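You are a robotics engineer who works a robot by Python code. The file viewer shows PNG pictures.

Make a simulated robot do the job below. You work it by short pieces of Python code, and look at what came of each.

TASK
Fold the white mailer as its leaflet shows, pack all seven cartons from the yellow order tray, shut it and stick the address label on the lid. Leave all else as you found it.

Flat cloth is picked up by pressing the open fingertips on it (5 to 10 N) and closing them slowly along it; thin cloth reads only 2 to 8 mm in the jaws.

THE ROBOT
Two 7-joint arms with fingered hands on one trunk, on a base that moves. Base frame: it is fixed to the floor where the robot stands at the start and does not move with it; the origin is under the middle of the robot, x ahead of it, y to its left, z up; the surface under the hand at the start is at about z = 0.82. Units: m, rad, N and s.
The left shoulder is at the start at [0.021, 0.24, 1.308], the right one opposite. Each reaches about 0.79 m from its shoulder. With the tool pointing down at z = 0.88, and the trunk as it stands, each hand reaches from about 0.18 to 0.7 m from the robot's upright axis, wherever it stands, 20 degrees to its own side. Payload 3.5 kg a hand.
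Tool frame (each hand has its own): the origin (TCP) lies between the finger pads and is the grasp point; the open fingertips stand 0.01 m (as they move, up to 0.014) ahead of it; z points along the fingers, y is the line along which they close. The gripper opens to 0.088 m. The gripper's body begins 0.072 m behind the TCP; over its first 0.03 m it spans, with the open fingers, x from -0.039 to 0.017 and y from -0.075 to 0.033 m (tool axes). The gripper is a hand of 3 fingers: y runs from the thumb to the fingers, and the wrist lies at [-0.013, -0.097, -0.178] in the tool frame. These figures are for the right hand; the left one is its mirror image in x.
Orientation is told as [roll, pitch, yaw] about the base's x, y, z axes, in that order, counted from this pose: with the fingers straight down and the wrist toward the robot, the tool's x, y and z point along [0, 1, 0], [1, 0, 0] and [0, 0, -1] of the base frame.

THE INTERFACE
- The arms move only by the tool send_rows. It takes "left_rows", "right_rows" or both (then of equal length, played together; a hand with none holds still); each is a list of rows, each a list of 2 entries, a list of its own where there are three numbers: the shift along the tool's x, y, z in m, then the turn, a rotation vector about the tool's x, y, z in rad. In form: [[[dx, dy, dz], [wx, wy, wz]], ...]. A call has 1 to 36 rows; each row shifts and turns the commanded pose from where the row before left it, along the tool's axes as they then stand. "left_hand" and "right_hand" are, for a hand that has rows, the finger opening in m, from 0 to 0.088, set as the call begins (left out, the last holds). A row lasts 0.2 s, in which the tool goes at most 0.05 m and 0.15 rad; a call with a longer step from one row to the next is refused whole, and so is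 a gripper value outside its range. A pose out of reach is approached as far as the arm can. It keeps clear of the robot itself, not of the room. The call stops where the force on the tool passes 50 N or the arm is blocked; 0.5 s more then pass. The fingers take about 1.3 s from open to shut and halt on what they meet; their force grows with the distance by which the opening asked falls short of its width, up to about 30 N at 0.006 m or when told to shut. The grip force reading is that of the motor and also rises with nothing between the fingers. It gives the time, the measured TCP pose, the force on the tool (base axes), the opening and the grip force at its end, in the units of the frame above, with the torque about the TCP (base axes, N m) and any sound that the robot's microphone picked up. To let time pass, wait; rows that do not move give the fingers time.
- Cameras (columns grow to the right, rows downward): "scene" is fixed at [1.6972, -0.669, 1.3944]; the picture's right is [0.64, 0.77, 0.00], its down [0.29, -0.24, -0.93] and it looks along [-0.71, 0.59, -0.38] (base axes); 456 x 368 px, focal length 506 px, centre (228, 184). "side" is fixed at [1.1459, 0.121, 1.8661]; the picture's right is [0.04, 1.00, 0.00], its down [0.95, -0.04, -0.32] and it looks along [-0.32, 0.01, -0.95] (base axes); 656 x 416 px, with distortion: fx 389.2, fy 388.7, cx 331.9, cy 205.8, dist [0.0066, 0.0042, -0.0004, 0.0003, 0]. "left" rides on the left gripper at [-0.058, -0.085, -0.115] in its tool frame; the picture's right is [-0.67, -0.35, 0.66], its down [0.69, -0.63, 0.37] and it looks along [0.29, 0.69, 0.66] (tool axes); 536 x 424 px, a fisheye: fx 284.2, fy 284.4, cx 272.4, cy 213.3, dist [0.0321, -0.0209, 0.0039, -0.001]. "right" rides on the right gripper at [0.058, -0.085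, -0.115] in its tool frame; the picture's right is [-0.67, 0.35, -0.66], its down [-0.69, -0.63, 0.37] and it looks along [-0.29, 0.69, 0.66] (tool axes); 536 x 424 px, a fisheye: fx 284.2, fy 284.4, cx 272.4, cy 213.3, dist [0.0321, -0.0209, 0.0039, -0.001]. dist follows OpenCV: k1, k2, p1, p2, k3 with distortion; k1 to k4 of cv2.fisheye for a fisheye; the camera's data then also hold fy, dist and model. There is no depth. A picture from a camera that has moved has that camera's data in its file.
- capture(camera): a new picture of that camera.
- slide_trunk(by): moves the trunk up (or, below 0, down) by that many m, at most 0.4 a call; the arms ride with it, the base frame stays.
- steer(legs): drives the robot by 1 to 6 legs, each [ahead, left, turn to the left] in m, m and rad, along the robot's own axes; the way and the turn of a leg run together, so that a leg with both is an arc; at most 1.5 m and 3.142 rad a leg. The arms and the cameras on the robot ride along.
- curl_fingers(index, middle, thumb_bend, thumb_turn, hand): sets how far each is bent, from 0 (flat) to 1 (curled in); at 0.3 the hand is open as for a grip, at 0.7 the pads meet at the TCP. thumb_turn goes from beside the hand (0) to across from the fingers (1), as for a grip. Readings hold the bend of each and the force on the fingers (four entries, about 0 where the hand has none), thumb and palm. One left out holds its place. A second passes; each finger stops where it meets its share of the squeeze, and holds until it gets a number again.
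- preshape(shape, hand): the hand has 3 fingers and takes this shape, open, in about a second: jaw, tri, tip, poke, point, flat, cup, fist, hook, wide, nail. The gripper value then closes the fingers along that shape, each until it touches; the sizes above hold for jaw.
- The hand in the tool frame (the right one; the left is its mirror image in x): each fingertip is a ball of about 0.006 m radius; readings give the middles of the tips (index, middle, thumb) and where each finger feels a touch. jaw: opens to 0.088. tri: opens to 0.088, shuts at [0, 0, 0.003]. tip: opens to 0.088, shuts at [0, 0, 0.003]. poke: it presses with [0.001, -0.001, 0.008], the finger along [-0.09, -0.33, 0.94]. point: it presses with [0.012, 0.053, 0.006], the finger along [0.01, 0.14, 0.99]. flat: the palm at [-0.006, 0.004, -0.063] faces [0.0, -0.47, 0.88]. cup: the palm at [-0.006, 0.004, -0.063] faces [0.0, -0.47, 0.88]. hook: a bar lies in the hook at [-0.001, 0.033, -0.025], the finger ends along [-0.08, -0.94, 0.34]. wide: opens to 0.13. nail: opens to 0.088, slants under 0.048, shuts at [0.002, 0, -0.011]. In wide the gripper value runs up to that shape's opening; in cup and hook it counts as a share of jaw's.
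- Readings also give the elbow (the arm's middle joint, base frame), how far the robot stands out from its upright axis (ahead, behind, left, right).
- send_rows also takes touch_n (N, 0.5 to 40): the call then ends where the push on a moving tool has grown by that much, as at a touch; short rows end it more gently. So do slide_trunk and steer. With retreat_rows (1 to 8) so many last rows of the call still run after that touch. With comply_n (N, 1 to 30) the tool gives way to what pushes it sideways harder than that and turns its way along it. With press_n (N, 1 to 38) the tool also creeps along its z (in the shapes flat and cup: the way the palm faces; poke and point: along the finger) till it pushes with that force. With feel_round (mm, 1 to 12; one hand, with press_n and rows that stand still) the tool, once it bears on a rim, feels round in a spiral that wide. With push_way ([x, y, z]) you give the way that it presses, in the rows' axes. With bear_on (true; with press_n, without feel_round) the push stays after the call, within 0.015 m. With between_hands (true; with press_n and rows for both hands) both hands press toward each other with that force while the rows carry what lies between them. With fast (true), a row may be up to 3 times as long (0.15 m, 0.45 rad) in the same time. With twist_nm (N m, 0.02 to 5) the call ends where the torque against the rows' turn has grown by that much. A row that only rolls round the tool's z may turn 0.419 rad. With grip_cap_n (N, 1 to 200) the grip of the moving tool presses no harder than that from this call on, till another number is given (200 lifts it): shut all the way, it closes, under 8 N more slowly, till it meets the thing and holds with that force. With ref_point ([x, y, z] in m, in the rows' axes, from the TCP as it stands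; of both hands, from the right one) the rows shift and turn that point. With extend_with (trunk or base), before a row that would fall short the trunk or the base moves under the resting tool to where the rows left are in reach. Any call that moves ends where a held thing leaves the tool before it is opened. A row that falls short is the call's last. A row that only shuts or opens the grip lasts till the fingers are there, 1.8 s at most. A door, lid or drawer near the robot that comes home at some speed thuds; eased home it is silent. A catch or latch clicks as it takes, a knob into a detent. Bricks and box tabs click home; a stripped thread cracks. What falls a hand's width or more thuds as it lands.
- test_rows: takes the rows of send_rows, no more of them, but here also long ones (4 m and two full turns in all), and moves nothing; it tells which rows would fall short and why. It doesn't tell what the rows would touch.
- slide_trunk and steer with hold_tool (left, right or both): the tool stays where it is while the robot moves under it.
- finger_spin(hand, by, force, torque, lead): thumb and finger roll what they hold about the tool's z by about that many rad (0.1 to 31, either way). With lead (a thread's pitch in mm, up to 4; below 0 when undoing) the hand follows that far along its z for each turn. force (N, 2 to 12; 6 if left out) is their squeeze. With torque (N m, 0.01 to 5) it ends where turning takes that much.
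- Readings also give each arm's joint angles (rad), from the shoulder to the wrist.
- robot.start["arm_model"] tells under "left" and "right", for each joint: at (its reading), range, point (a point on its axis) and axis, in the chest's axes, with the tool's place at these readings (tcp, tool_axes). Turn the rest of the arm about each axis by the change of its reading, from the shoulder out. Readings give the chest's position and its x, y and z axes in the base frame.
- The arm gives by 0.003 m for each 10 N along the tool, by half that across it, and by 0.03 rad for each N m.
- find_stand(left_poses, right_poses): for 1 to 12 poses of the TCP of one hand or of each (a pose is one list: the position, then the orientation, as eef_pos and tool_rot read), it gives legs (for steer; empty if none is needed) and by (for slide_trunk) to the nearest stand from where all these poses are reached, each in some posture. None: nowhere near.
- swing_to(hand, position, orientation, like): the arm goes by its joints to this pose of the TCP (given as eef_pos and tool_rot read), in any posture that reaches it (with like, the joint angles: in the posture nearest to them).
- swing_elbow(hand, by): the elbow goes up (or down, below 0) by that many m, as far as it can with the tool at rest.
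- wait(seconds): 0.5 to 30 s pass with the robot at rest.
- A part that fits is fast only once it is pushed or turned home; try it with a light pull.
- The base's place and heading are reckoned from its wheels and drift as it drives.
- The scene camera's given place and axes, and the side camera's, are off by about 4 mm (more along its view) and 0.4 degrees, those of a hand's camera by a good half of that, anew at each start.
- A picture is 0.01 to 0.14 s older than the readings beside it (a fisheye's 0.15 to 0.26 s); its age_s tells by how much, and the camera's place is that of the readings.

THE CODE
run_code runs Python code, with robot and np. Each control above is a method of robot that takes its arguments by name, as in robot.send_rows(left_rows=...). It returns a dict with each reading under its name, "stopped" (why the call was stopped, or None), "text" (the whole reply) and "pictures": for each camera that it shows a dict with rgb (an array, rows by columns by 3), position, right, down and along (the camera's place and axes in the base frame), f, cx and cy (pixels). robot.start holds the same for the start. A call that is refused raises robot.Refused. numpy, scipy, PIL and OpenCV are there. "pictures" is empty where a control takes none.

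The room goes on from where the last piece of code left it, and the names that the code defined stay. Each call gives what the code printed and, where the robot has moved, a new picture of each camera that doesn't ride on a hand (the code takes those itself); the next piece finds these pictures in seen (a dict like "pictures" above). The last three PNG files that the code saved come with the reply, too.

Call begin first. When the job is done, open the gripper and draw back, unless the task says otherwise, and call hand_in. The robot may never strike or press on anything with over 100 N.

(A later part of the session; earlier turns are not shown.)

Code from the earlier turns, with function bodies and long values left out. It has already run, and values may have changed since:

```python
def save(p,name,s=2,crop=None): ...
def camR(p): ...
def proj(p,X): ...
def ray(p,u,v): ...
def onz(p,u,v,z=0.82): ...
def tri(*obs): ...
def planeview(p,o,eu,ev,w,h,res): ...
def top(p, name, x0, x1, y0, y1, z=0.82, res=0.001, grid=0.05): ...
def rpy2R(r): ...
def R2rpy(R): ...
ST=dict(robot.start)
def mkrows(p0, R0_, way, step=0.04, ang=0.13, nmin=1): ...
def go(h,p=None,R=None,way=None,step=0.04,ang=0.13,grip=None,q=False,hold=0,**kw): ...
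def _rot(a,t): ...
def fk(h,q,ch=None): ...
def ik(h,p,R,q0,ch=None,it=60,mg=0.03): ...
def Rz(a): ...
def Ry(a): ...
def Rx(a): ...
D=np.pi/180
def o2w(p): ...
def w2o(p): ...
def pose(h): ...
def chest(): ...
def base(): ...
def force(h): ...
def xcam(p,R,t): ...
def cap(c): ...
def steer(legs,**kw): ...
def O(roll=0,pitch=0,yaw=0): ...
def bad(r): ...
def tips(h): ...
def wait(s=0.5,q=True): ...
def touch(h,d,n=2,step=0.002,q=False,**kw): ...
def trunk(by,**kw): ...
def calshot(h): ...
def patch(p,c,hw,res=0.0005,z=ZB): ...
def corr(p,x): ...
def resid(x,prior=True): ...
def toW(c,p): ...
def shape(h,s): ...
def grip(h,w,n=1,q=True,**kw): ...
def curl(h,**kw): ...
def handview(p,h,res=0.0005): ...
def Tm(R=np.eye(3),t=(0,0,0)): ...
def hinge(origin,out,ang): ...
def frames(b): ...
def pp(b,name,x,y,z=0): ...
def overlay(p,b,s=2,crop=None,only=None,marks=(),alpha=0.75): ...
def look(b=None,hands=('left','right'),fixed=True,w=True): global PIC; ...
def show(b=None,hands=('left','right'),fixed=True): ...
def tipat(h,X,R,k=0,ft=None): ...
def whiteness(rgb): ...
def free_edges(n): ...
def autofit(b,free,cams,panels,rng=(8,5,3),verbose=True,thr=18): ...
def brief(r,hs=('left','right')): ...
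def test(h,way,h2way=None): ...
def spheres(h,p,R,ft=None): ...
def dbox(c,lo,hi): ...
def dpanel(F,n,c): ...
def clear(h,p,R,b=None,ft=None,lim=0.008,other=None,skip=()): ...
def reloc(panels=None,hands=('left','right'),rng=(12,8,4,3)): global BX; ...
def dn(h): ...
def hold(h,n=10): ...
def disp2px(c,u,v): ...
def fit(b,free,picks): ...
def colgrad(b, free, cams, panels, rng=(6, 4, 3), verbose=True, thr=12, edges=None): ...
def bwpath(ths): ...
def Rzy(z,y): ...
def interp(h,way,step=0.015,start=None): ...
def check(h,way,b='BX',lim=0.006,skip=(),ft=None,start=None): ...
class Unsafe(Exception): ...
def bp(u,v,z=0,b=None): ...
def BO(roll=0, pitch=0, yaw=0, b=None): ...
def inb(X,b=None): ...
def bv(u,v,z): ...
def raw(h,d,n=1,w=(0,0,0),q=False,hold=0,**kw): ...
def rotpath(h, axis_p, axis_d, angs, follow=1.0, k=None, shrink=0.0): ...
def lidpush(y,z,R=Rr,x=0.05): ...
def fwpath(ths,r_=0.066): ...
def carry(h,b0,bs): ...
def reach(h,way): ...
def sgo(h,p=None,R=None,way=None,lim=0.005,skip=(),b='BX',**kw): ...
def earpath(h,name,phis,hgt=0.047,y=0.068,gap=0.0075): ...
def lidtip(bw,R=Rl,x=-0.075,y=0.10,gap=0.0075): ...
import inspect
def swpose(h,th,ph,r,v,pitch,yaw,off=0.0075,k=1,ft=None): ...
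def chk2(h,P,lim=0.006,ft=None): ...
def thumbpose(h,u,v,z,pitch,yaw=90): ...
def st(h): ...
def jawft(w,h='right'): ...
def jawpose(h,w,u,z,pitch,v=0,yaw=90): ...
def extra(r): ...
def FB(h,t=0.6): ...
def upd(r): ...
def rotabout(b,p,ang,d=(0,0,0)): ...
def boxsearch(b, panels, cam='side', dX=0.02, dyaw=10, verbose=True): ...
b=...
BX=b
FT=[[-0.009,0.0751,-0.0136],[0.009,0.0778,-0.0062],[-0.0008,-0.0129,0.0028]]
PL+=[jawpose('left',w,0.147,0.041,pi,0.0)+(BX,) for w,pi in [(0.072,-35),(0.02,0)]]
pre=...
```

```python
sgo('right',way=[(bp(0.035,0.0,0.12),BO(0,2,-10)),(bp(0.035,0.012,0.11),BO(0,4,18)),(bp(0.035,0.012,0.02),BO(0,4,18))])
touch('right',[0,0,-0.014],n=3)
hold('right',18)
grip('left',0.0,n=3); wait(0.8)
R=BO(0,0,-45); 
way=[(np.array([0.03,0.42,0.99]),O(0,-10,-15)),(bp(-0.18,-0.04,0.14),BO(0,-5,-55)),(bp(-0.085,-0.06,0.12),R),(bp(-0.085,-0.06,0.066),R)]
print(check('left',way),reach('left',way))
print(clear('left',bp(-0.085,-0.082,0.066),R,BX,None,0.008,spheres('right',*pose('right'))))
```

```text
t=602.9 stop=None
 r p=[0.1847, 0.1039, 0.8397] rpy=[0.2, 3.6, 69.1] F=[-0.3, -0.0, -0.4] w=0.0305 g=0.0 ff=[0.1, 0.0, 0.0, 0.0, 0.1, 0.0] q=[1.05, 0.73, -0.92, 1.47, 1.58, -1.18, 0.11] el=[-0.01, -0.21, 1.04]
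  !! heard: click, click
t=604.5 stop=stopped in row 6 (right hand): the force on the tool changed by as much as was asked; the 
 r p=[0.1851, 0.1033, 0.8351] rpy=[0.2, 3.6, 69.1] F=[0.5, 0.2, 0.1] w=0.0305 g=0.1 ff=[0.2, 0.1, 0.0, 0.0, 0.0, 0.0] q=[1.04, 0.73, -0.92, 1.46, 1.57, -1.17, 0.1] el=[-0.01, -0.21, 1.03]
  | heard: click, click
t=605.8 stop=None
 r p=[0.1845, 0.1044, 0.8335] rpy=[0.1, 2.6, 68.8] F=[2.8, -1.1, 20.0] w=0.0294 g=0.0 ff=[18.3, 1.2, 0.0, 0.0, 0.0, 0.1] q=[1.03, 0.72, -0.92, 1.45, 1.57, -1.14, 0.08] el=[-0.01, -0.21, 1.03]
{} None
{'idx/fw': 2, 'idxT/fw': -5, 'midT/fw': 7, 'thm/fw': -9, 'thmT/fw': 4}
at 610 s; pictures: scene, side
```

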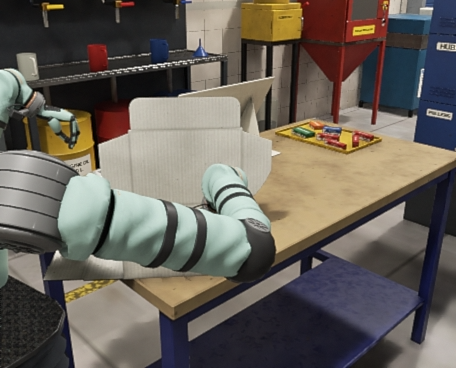

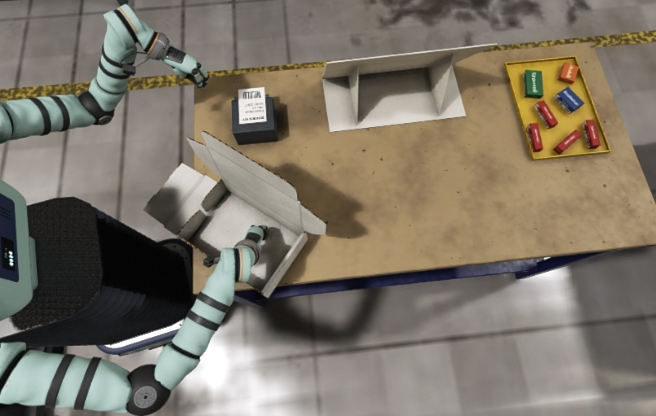

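```python
r=touch('left',[0,0,0.004],n=3)
r=raw('left',[0,0,-0.004],n=2)
print(ST.get('heard'))
look(BX,hands=('right',),fixed=True)
b=colgrad(BX,['X','Y','yaw','fw','bw','lid'],['side','right'],['fw','lid','tuck','wL','wR','iL','sL','eFL','eBL'],rng=(4,3))
```

```text
t=611.9 stop=None
 l p=[0.0816, 0.5021, 1.0055] rpy=[-0.0, -10.2, -18.9] F=[0.4, -0.2, -0.3] w=0.0000 g=21.7 ff=[0.1, 0.1, 0.0, 0.0, 0.0, 0.1] q=[0.69, 0.5, 0.35, 1.85, 1.59, -2.17, 0.44] el=[-0.22, 0.5, 0.95]
t=612.9 stop=None
 l p=[0.0816, 0.5012, 1.0005] rpy=[-0.1, -10.2, -18.8] F=[-0.0, 1.4, 1.2] w=0.0000 g=22.0 ff=[0.1, 0.0, 0.0, 0.1, 0.0, 0.0] q=[0.68, 0.49, 0.35, 1.85, 1.58, -2.16, 0.43] el=[-0.22, 0.5, 0.95]
click, click
{'X': 0.1508, 'Y': 0.1177, 'yaw': 321.0, 'fw': 91.2, 'bw': 85.5, 'lid': 1.8} n [285, 34] med 0.45
at 613 s; pictures: scene, side, fixed.png, right.png
```

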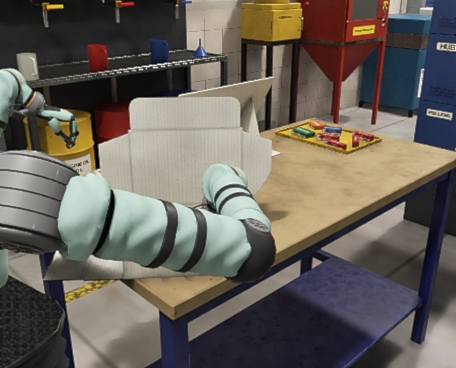

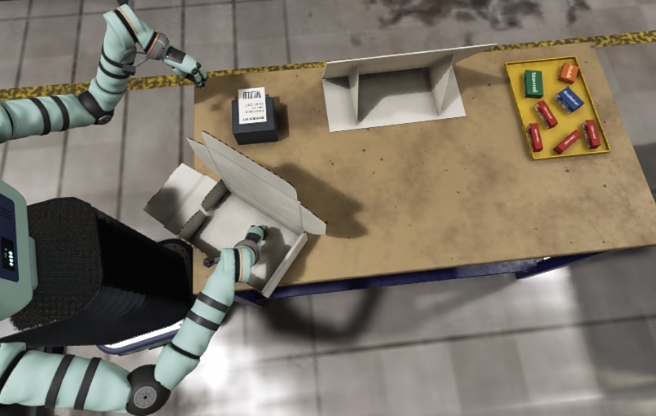

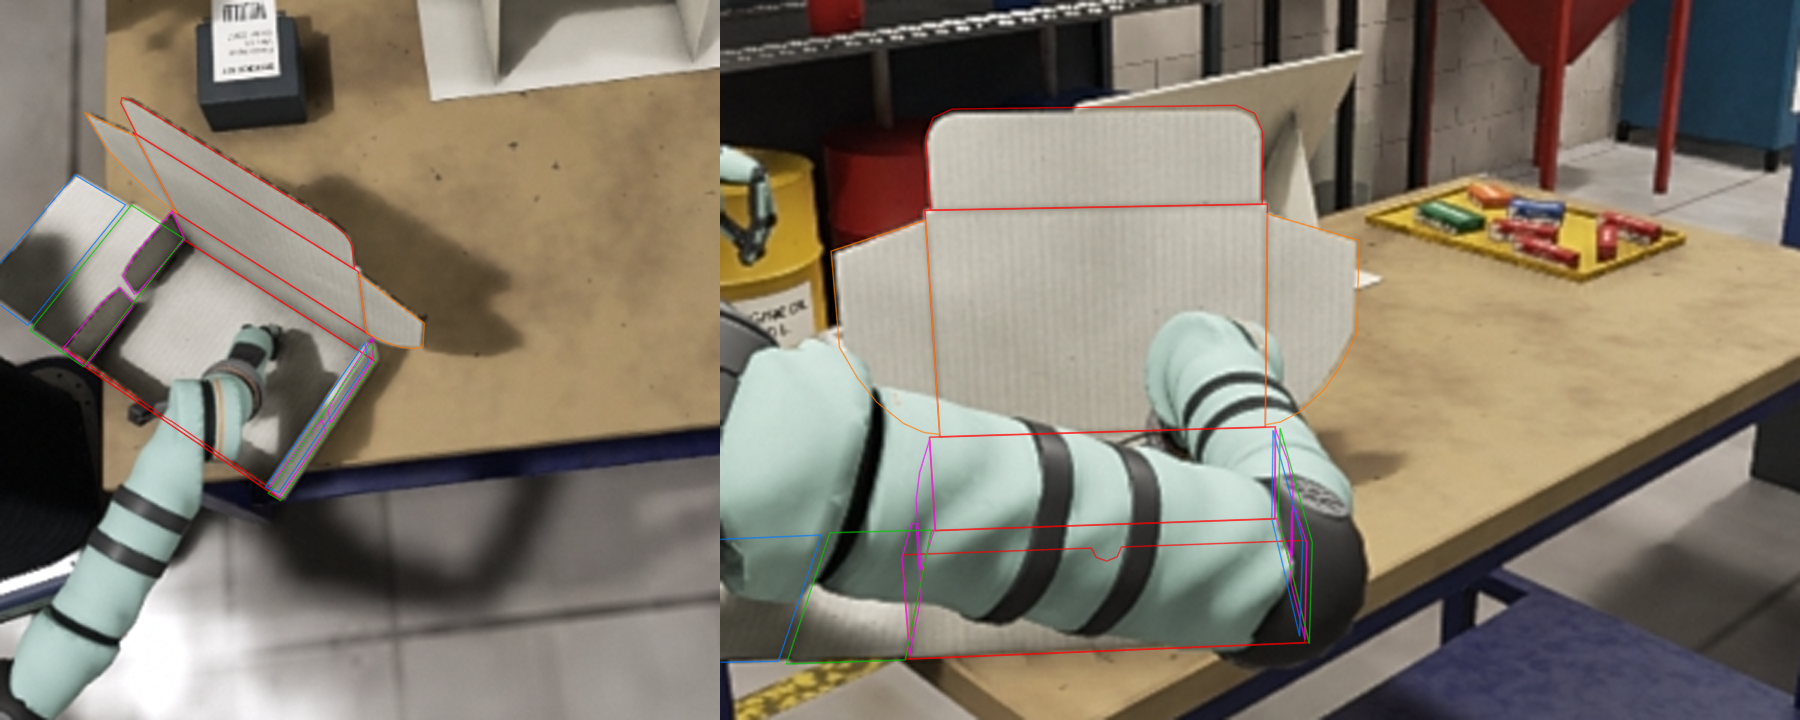

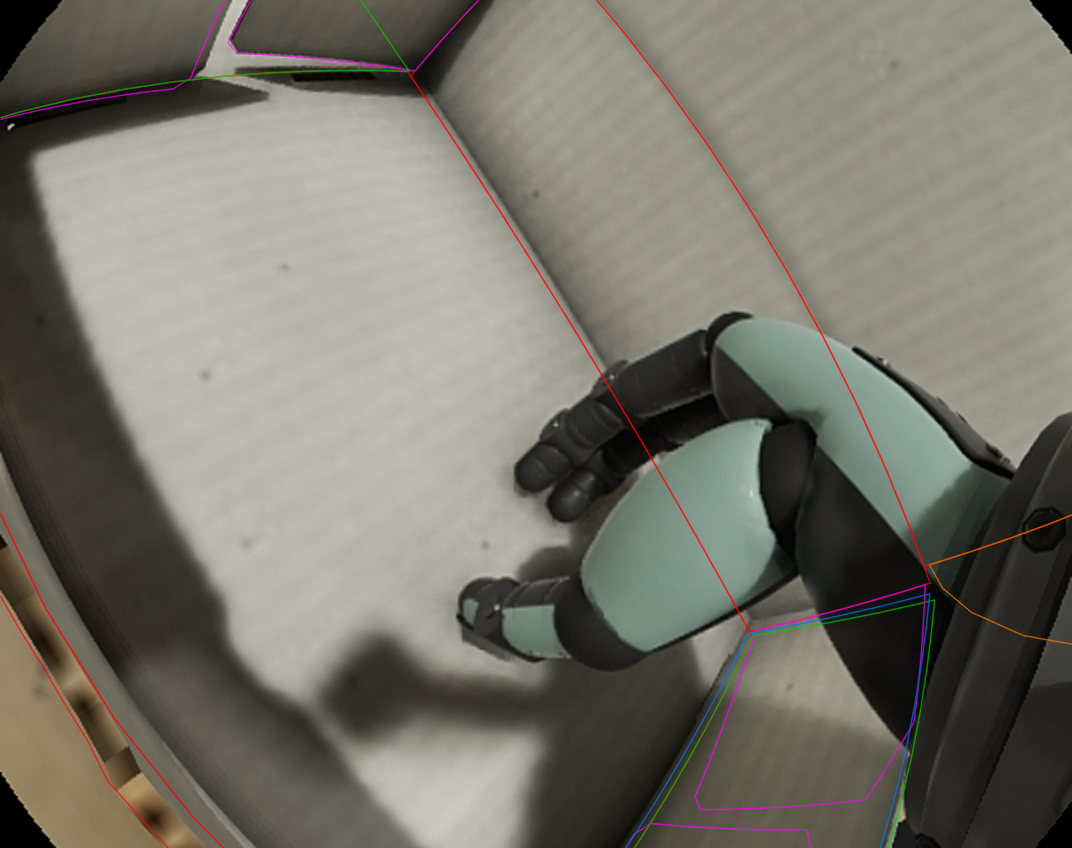

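```python
BX.update(X=0.150,Y=0.1165,yaw=321,fw=91.5,bw=86,lid=1)
grip('left',0.05,n=6); wait(0.5)
R=BO(0,0,-35)
way=[(np.array([0.03,0.42,0.99]),O(0,-10,-15)),(bp(-0.18,-0.05,0.14),BO(0,-5,-55)),(bp(-0.095,-0.092,0.115),R),(bp(-0.095,-0.092,0.068),R)]
print(check('left',way),reach('left',way))
sgo('left',way=way); st('left')
```

```text
{'mid/wL': 6} None
t=620.5 stop=None
 l p=[0.0195, 0.1049, 0.8861] rpy=[0.1, 0.0, 16.1] F=[-0.7, -0.7, -0.1] w=0.0492 g=0.1 ff=[0.0, 0.0, 0.1, 0.1, 0.1, 0.1] q=[1.2, 0.22, -1.19, 1.89, 1.41, -2.49, 2.64] el=[-0.1, 0.38, 1.02]
  tips [[-0.0722, -0.0686, 0.0616], [-0.085, -0.0602, 0.0634], [-0.1121, -0.1163, 0.0634]] bend [0.47, 0.47, 0.49, 1.0] ff [0.0, 0.0, 0.1, 0.1, 0.1, 0.1] F [-0.1 -1.  -0.1]
at 621 s; pictures: scene, side
```

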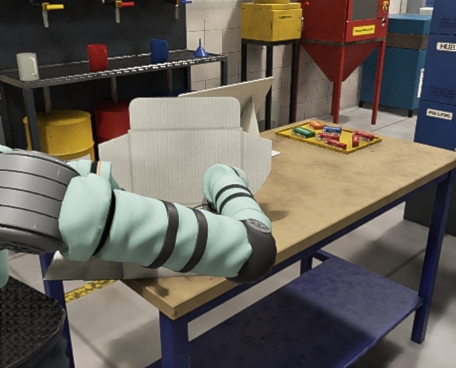

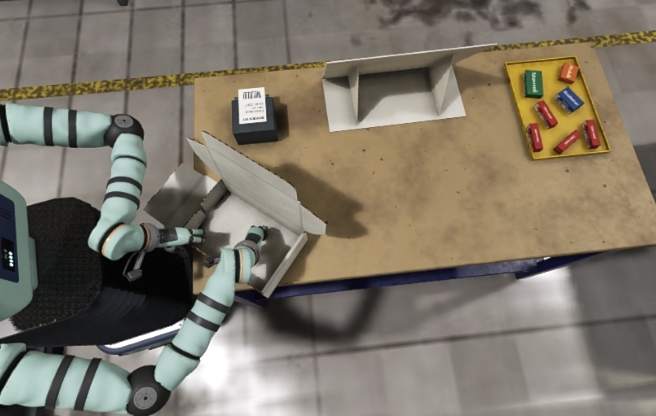

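```python
raw('left',bv(0,-0.011,0),n=3,q=True); st('left')
for i in range(6):
    raw('left',bv(0,-0.002,0),n=1,q=True); st('left')
    if max(ST['left_finger forces'])>4 or inb(tips('left')[0])[1]<-0.0895: break
raw('left',bv(0,0.016,0),n=4,q=True)
look(BX)
b=colgrad(dict(BX,fw=88),['fw'],['side','left'],['fw','eFL'],rng=(4,3))
```

```text
tips [[-0.0737, -0.0793, 0.0632], [-0.0866, -0.071, 0.065], [-0.1136, -0.1271, 0.065]] bend [0.47, 0.47, 0.49, 1.0] ff [0.0, 0.0, 0.0, 0.0, 0.0, 0.0] F [0.2 0.1 0.2]
  tips [[-0.0733, -0.08, 0.0656], [-0.0862, -0.0717, 0.0674], [-0.1132, -0.1278, 0.0674]] bend [0.47, 0.47, 0.49, 1.0] ff [0.5, 0.1, 0.0, 0.0, 0.1, 0.0] F [0.2 0.2 0.1]
  tips [[-0.0746, -0.0809, 0.0658], [-0.0864, -0.0742, 0.066], [-0.1134, -0.1303, 0.0658]] bend [0.46, 0.47, 0.48, 1.0] ff [1.2, 0.1, 0.0, 0.0, 0.0, 0.0] F [0.1 1.8 0. ]
  tips [[-0.0732, -0.0849, 0.0642], [-0.0854, -0.076, 0.065], [-0.1125, -0.1321, 0.065]] bend [0.48, 0.47, 0.48, 1.0] ff [1.2, 0.0, 0.0, 0.0, 0.0, 0.1] F [-0.7  1.3 -0.5]
  !! heard: click, click
  tips [[-0.0738, -0.0875, 0.0626], [-0.086, -0.0783, 0.0641], [-0.1131, -0.1344, 0.0641]] bend [0.48, 0.47, 0.48, 1.0] ff [0.9, 0.0, 0.1, 0.1, 0.1, 0.0] F [-0.3  1.2 -0.2]
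  tips [[-0.0716, -0.0895, 0.0626], [-0.0846, -0.0805, 0.0649], [-0.1116, -0.1366, 0.0649]] bend [0.47, 0.47, 0.48, 1.0] ff [1.3, 0.0, 0.0, 0.1, 0.1, 0.0] F [0.5 1.3 1.2]
  tips [[-0.0724, -0.0896, 0.0654], [-0.0864, -0.0818, 0.0662], [-0.1133, -0.138, 0.066]] bend [0.46, 0.47, 0.48, 1.0] ff [2.7, 0.0, 0.0, 0.0, 0.0, 0.0] F [-0.8  3.2 -0.5]
  !! heard: click, click
{'fw': 87.7} n [64, 33] med 0.74
at 627 s; pictures: scene, side, fixed.png, left.png, right.png
```

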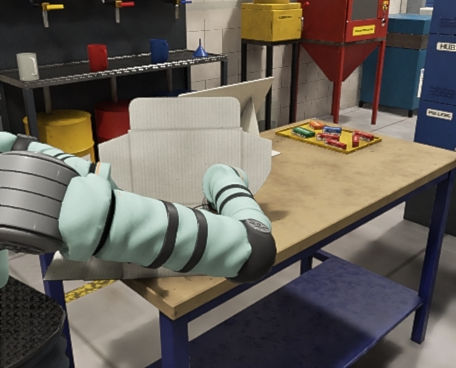

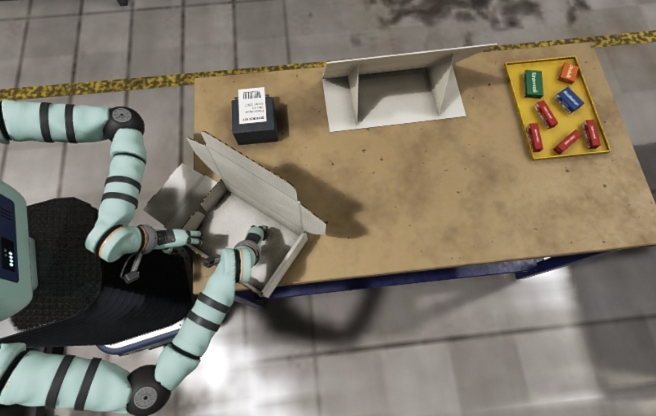

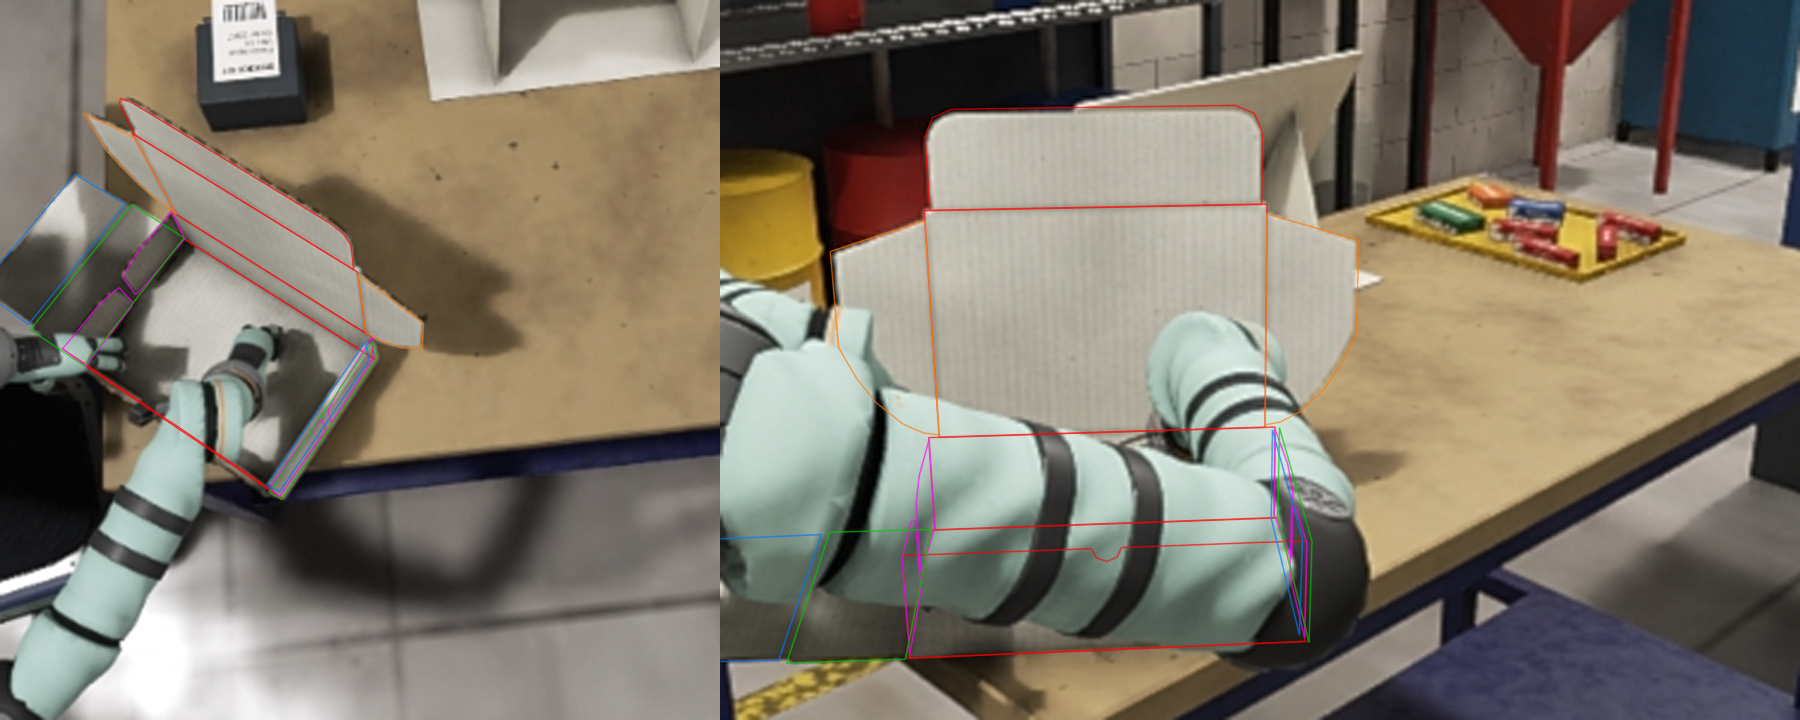

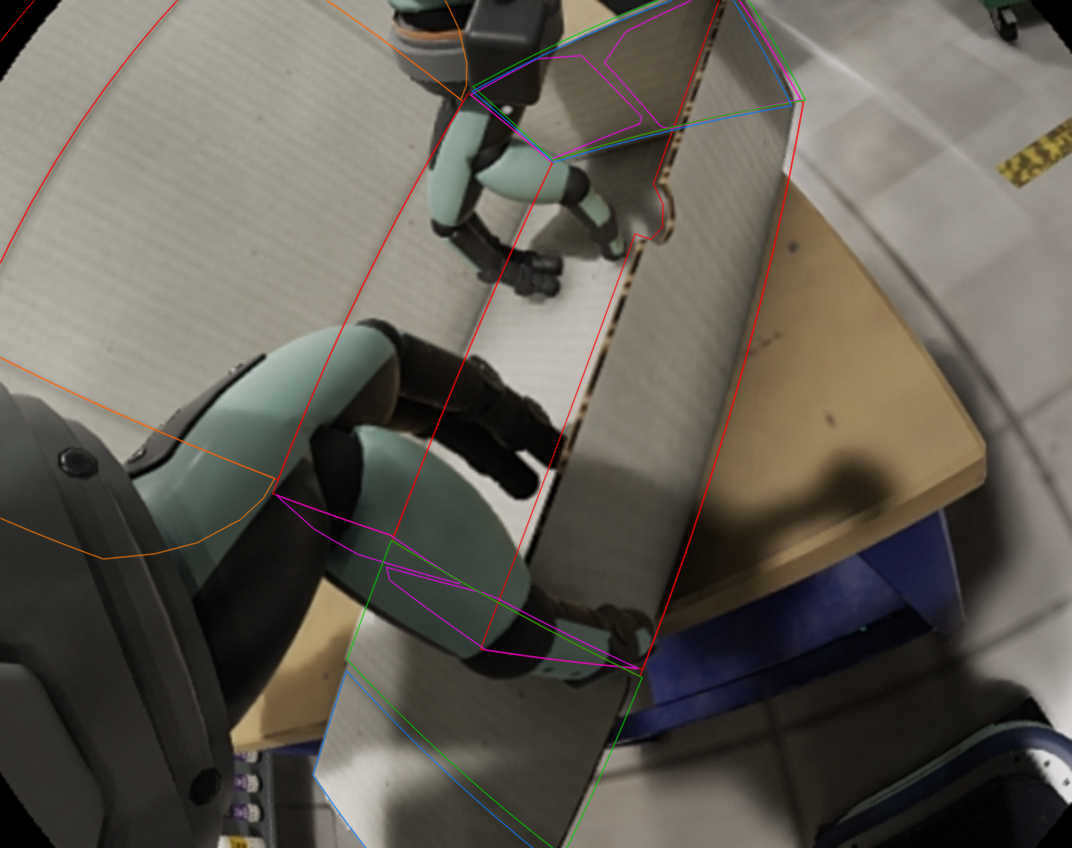

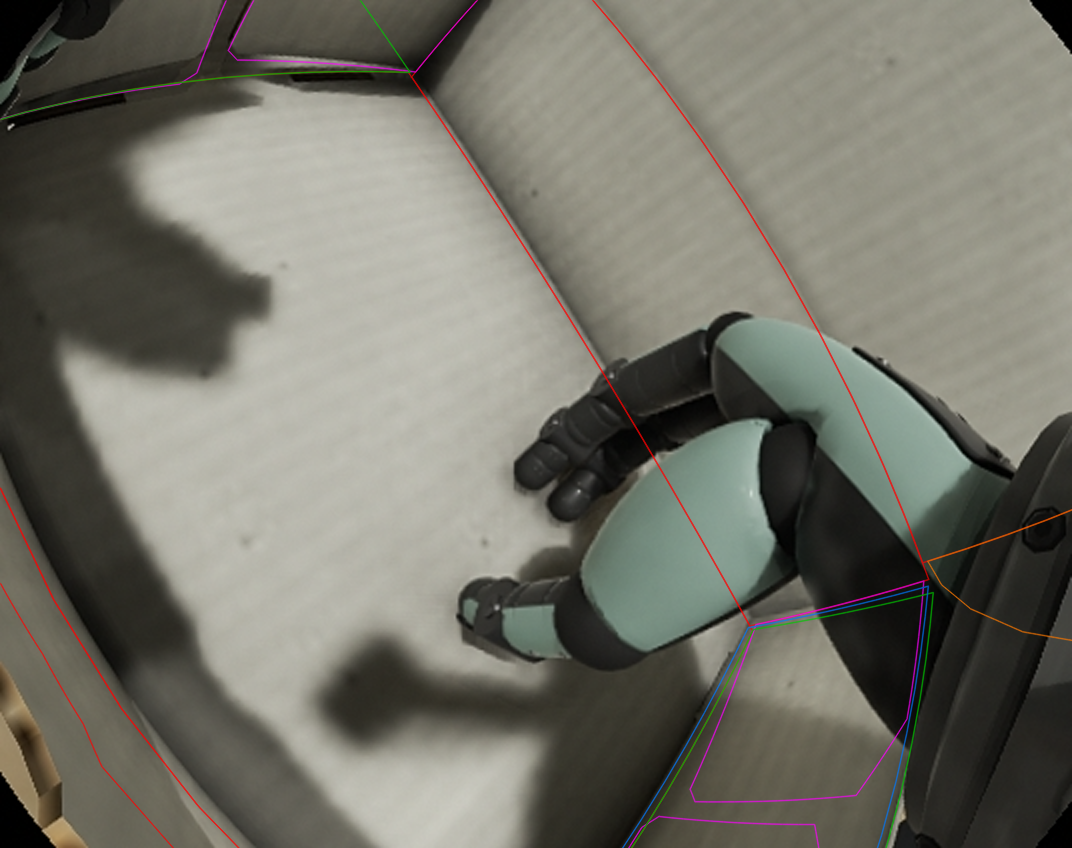

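```python
BX['fw']=87.7
p,R=pose('left')
sgo('left',way=[(p+[0,0,0.055],R),(bp(-0.22,-0.06,0.13),BO(0,-20,-60)),(bp(-0.33,-0.02,0.09),BO(0,-35,-82))],lim=0.002)
curl('left',index=0.06,middle=0.1,thumb_bend=0.45,thumb_turn=1); wait(1.5)
print(ST['left_bend'],ST['left_fingertips'])
PL=[swpose('left',th,0,0.052,v,pi,ya,off) for th,v,pi,ya,off in [(0,-0.01,-48,85,0.038),(0,-0.01,-48,85,0.009),(15,-0.01,-48,85,0.009),(30,-0.01,-48,85,0.009),(45,-0.01,-48,86,0.009),(60,-0.01,-47,88,0.009)]]
chk2('left',PL)
pre=[(PL[0][0]+bv(-0.07,0,0.1),PL[0][1]),(PL[0][0]+bv(-0.07,0,0),PL[0][1]),PL[0][:2]]
print(check('left',pre),reach('left',pre+PL))
```

```text
Traceback (most recent call last):
  File "code110", line 3, in <module>
    sgo('left',way=[(p+[0,0,0.055],R),(bp(-0.22,-0.06,0.13),BO(0,-20,-60)),(bp(-0.33,-0.02,0.09),BO(0,-35,-82))],lim=0.002)
    ~~~^^^^^^^^^^^^^^^^^^^^^^^^^^^^^^^^^^^^^^^^^^^^^^^^^^^^^^^^^^^^^^^^^^^^^^^^^^^^^^^^^^^^^^^^^^^^^^^^^^^^^^^^^^^^^^^^^^^^
  File "code58", line 11, in sgo
    if t: raise Unsafe(t)
          ^^^^^^^^^^^^^^^
Unsafe: left hand would fall short: row 2, 3 (row 2: joint 4 at its end (1 is at the shoulder); short by 0.031 m and 0.14 rad; the last pose is in reach with the trunk moved by 0.05 m; with extend_with the robot looks for a place from which the rows are in reach)
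at 627 s; pictures: scene, side
```

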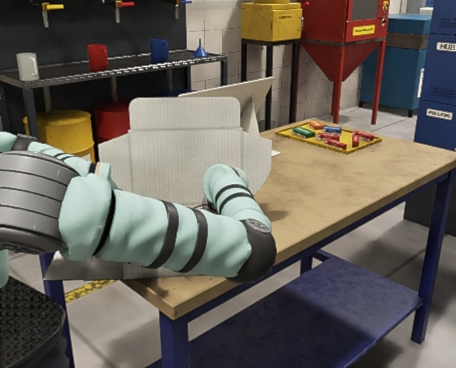

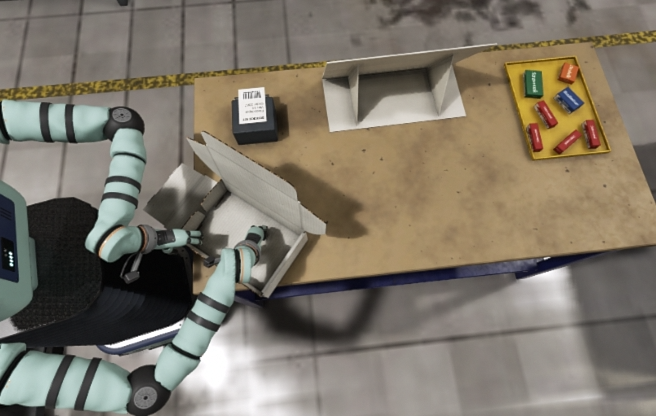

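```python
def shoulder(h):
    c,A=chest(); return c+A@np.array([0,0.24 if h=='left' else -0.24,0])
def wd(h,p,R):
    m=1 if h=='right' else -1
    return round(float(np.linalg.norm(p+R@np.array([-0.013*m,-0.097,-0.178])-shoulder(h))),3)
print(shoulder('left'),robot.start['arm_model']['left'].keys() if isinstance(robot.start['arm_model']['left'],dict) else '')
p,R=pose('left')
way=[(p+[0,0,0.04],R),(bp(-0.13,-0.05,0.115),BO(0,-20,-50)),(bp(-0.19,-0.03,0.085),BO(0,-40,-70)),(bp(-0.25,-0.02,0.03),BO(0,-45,-80)),(bp(-0.37,-0.01,0.025),BO(0,-48,-85)),(bp(-0.40,-0.01,-0.09),BO(0,-48,-85))]
print([wd('left',*w) for w in way]); print(check('left',way),reach('left',way))
```

```text
[-0.4220689   0.32841703  1.155744  ] dict_keys(['at', 'range', 'point', 'axis', 'slides', 'tcp', 'tool_axes'])
[0.42, 0.339, 0.294, 0.322, 0.32, 0.42]
{'thm/iL': 1, 'thmT/iL': -6} None
at 627 s; pictures: scene, side
```

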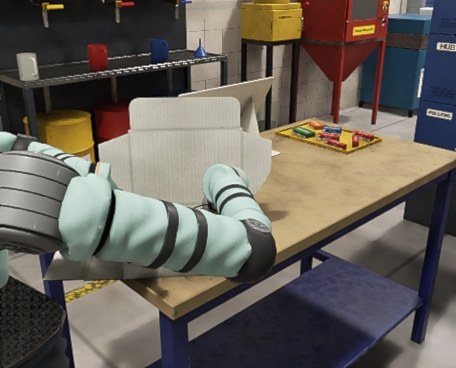

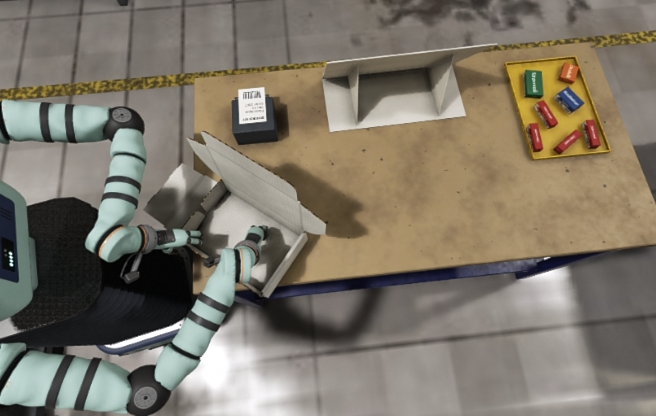

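```python
way=[(p+[0,0,0.04],R),(bp(-0.13,-0.05,0.115),BO(0,-20,-50)),(bp(-0.19,-0.03,0.085),BO(0,-40,-70)),(bp(-0.25,-0.02,0.05),BO(0,-45,-80)),(bp(-0.37,-0.01,0.04),BO(0,-48,-85)),(bp(-0.40,-0.01,-0.09),BO(0,-48,-85))]
sgo('left',way=way,step=0.03)
curl('left',index=0.06,middle=0.1,thumb_bend=0.45,thumb_turn=1); wait(1.5)
print(ST['left_bend'],ST['left_fingertips'])
PL=[swpose('left',th,0,0.052,v,pi,ya,off) for th,v,pi,ya,off in [(0,-0.005,-48,85,0.038),(0,-0.005,-48,85,0.009),(15,-0.005,-48,85,0.009),(30,-0.005,-48,85,0.009),(45,-0.005,-48,86,0.009),(60,-0.005,-47,88,0.009)]]
chk2('left',PL)
pre=[PL[0][:2]]
print(check('left',pre),reach('left',pre+PL))
```

```text
t=633.0 stop=None
 l p=[-0.1669, 0.3601, 0.7319] rpy=[0.5, -47.7, -34.5] F=[0.4, -0.2, -0.2] w=0.0493 g=0.0 ff=[0.0, 0.1, 0.0, 0.1, 0.0, 0.0] q=[0.52, 1.22, -1.82, 1.84, -1.59, -1.29, 3.0] el=[-0.35, 0.62, 1.03]
[0.05, 0.1, 0.39, 1.0] [[-0.0088, 0.0756, -0.0146], [0.009, 0.0781, -0.0055], [-0.0054, -0.0356, 0.0021]]
0 0 {} mid [-0.275, -0.005, -0.036] thumb [-0.344, -0.026, -0.126]
0 0 {'idx/iL': -5, 'idxT/iL': -3, 'mid/iL': -1, 'midT/iL': 2} mid [-0.275, -0.005, -0.008] thumb [-0.344, -0.026, -0.097]
15 0 {'idx/iL': -6, 'idxT/iL': -1, 'mid/iL': 4, 'midT/iL': 2} mid [-0.273, -0.005, 0.028] thumb [-0.342, -0.026, -0.061]
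30 0 {'idx/iL': 1, 'idxT/iL': 1, 'midT/iL': 1} mid [-0.261, -0.005, 0.062] thumb [-0.33, -0.026, -0.027]
45 0 {'idxT/iL': 4, 'midT/iL': 2} mid [-0.241, -0.005, 0.092] thumb [-0.31, -0.024, 0.002]
60 0 {'midT/iL': 2} mid [-0.214, -0.005, 0.116] thumb [-0.286, -0.022, 0.027]
{} None
at 636 s; pictures: scene, side
```

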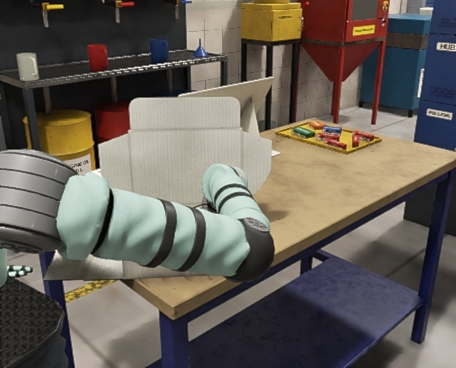

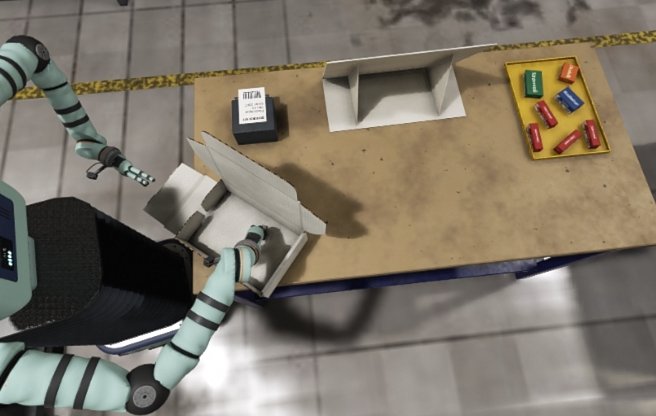

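```python
print(robot.start['arm_model']['left']['range'])
P2=[swpose('left',th,0,0.052,0,pi,ya) for th,pi,ya in [(75,-46,90),(88,-45,90)]]+[swpose('left',88,ph,0.055,0,pi,90) for ph,pi in [(20,-45),(40,-45)]]
P3=[jawpose('left',w,0.147,0.041,pi,0.0)+(BX,) for w,pi in [(0.074,-42),(0.072,-35),(0.058,-20),(0.02,0)]]
print(robot.test_rows(left_rows=mkrows(*pose('left'),[(w[0],w[1],1) for w in PL+P2+P3]))['text'])
chk2('left',P2)
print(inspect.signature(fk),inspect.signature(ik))
```

```text
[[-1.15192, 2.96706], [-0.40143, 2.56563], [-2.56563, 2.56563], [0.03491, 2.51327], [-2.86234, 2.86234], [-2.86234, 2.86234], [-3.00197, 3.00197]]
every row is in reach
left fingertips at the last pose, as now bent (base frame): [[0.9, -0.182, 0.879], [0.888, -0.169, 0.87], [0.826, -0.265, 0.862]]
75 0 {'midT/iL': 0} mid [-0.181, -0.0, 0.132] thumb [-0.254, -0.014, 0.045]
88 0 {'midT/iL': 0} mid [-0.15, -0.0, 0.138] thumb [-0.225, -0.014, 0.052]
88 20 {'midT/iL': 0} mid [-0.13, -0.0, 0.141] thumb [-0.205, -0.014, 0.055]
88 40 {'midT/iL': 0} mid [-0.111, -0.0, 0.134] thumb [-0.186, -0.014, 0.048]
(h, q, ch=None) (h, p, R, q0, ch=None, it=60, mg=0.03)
at 636 s; pictures: scene, side
```

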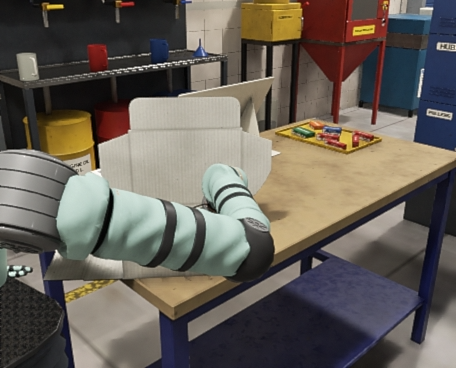

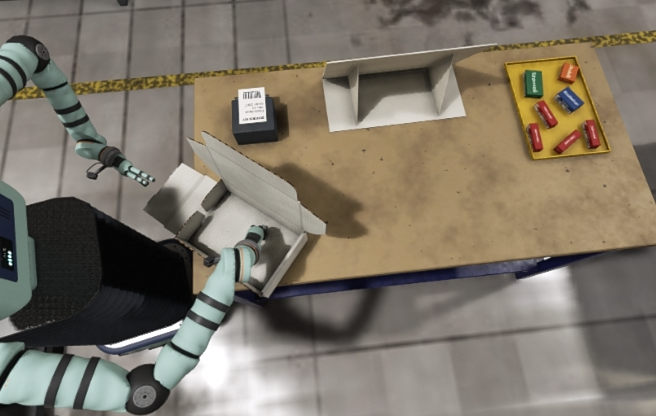

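```python
sgo('left',way=pre)
for p,R,b in PL[1:]:
    r=go('left',p,R,step=0.012,ang=0.05)
    if bad(r): break
BX.update(sL=55,iL=14)
look(BX)
```

```text
t=636.7 stop=None
 l p=[-0.112, 0.3047, 0.722] rpy=[-0.0, -47.9, -34.1] F=[-0.3, 0.8, -0.7] w=0.0968 g=0.1 ff=[0.1, 0.1, 0.0, 0.0, 0.0, 0.0] q=[0.57, 1.06, -1.75, 1.82, -1.49, -1.14, 2.86] el=[-0.32, 0.59, 1.0]
t=637.8 stop=None
 l p=[-0.1111, 0.3064, 0.7523] rpy=[-0.0, -47.9, -34.1] F=[-0.2, 0.6, 0.4] w=0.0968 g=0.5 ff=[0.1, 0.2, 0.0, 0.0, 0.1, 0.0] q=[0.59, 1.13, -1.74, 1.94, -1.46, -1.1, 2.8] el=[-0.32, 0.6, 1.02]
t=638.9 stop=None
 l p=[-0.1113, 0.3032, 0.7864] rpy=[-0.1, -48.1, -34.0] F=[0.1, -0.1, -0.9] w=0.0979 g=0.5 ff=[0.7, 0.1, 0.0, 0.0, 0.0, 0.0] q=[0.61, 1.2, -1.72, 2.08, -1.43, -1.06, 2.72] el=[-0.33, 0.61, 1.04]
t=640.2 stop=None
 l p=[-0.1029, 0.2969, 0.8212] rpy=[-0.0, -48.3, -34.0] F=[-0.9, 0.1, -0.5] w=0.0919 g=0.7 ff=[0.0, 1.2, 0.1, 0.1, 0.1, 0.0] q=[0.65, 1.26, -1.69, 2.2, -1.36, -1.0, 2.63] el=[-0.33, 0.62, 1.06]
t=641.5 stop=None
 l p=[-0.0831, 0.2829, 0.8486] rpy=[0.0, -47.7, -34.9] F=[-1.0, 1.0, -1.1] w=0.0912 g=0.8 ff=[0.0, 1.4, 0.0, 0.0, 0.1, 0.1] q=[0.74, 1.28, -1.68, 2.29, -1.23, -0.94, 2.53] el=[-0.31, 0.62, 1.07]
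t=642.7 stop=None
 l p=[-0.0643, 0.271, 0.8765] rpy=[0.1, -47.3, -37.0] F=[-0.5, 0.7, -2.0] w=0.0913 g=1.2 ff=[0.1, 1.1, 0.0, 0.1, 0.1, 0.1] q=[0.82, 1.3, -1.63, 2.34, -1.13, -0.85, 2.45] el=[-0.3, 0.62, 1.08]
at 644 s; pictures: scene, side, fixed.png, left.png, right.png
```

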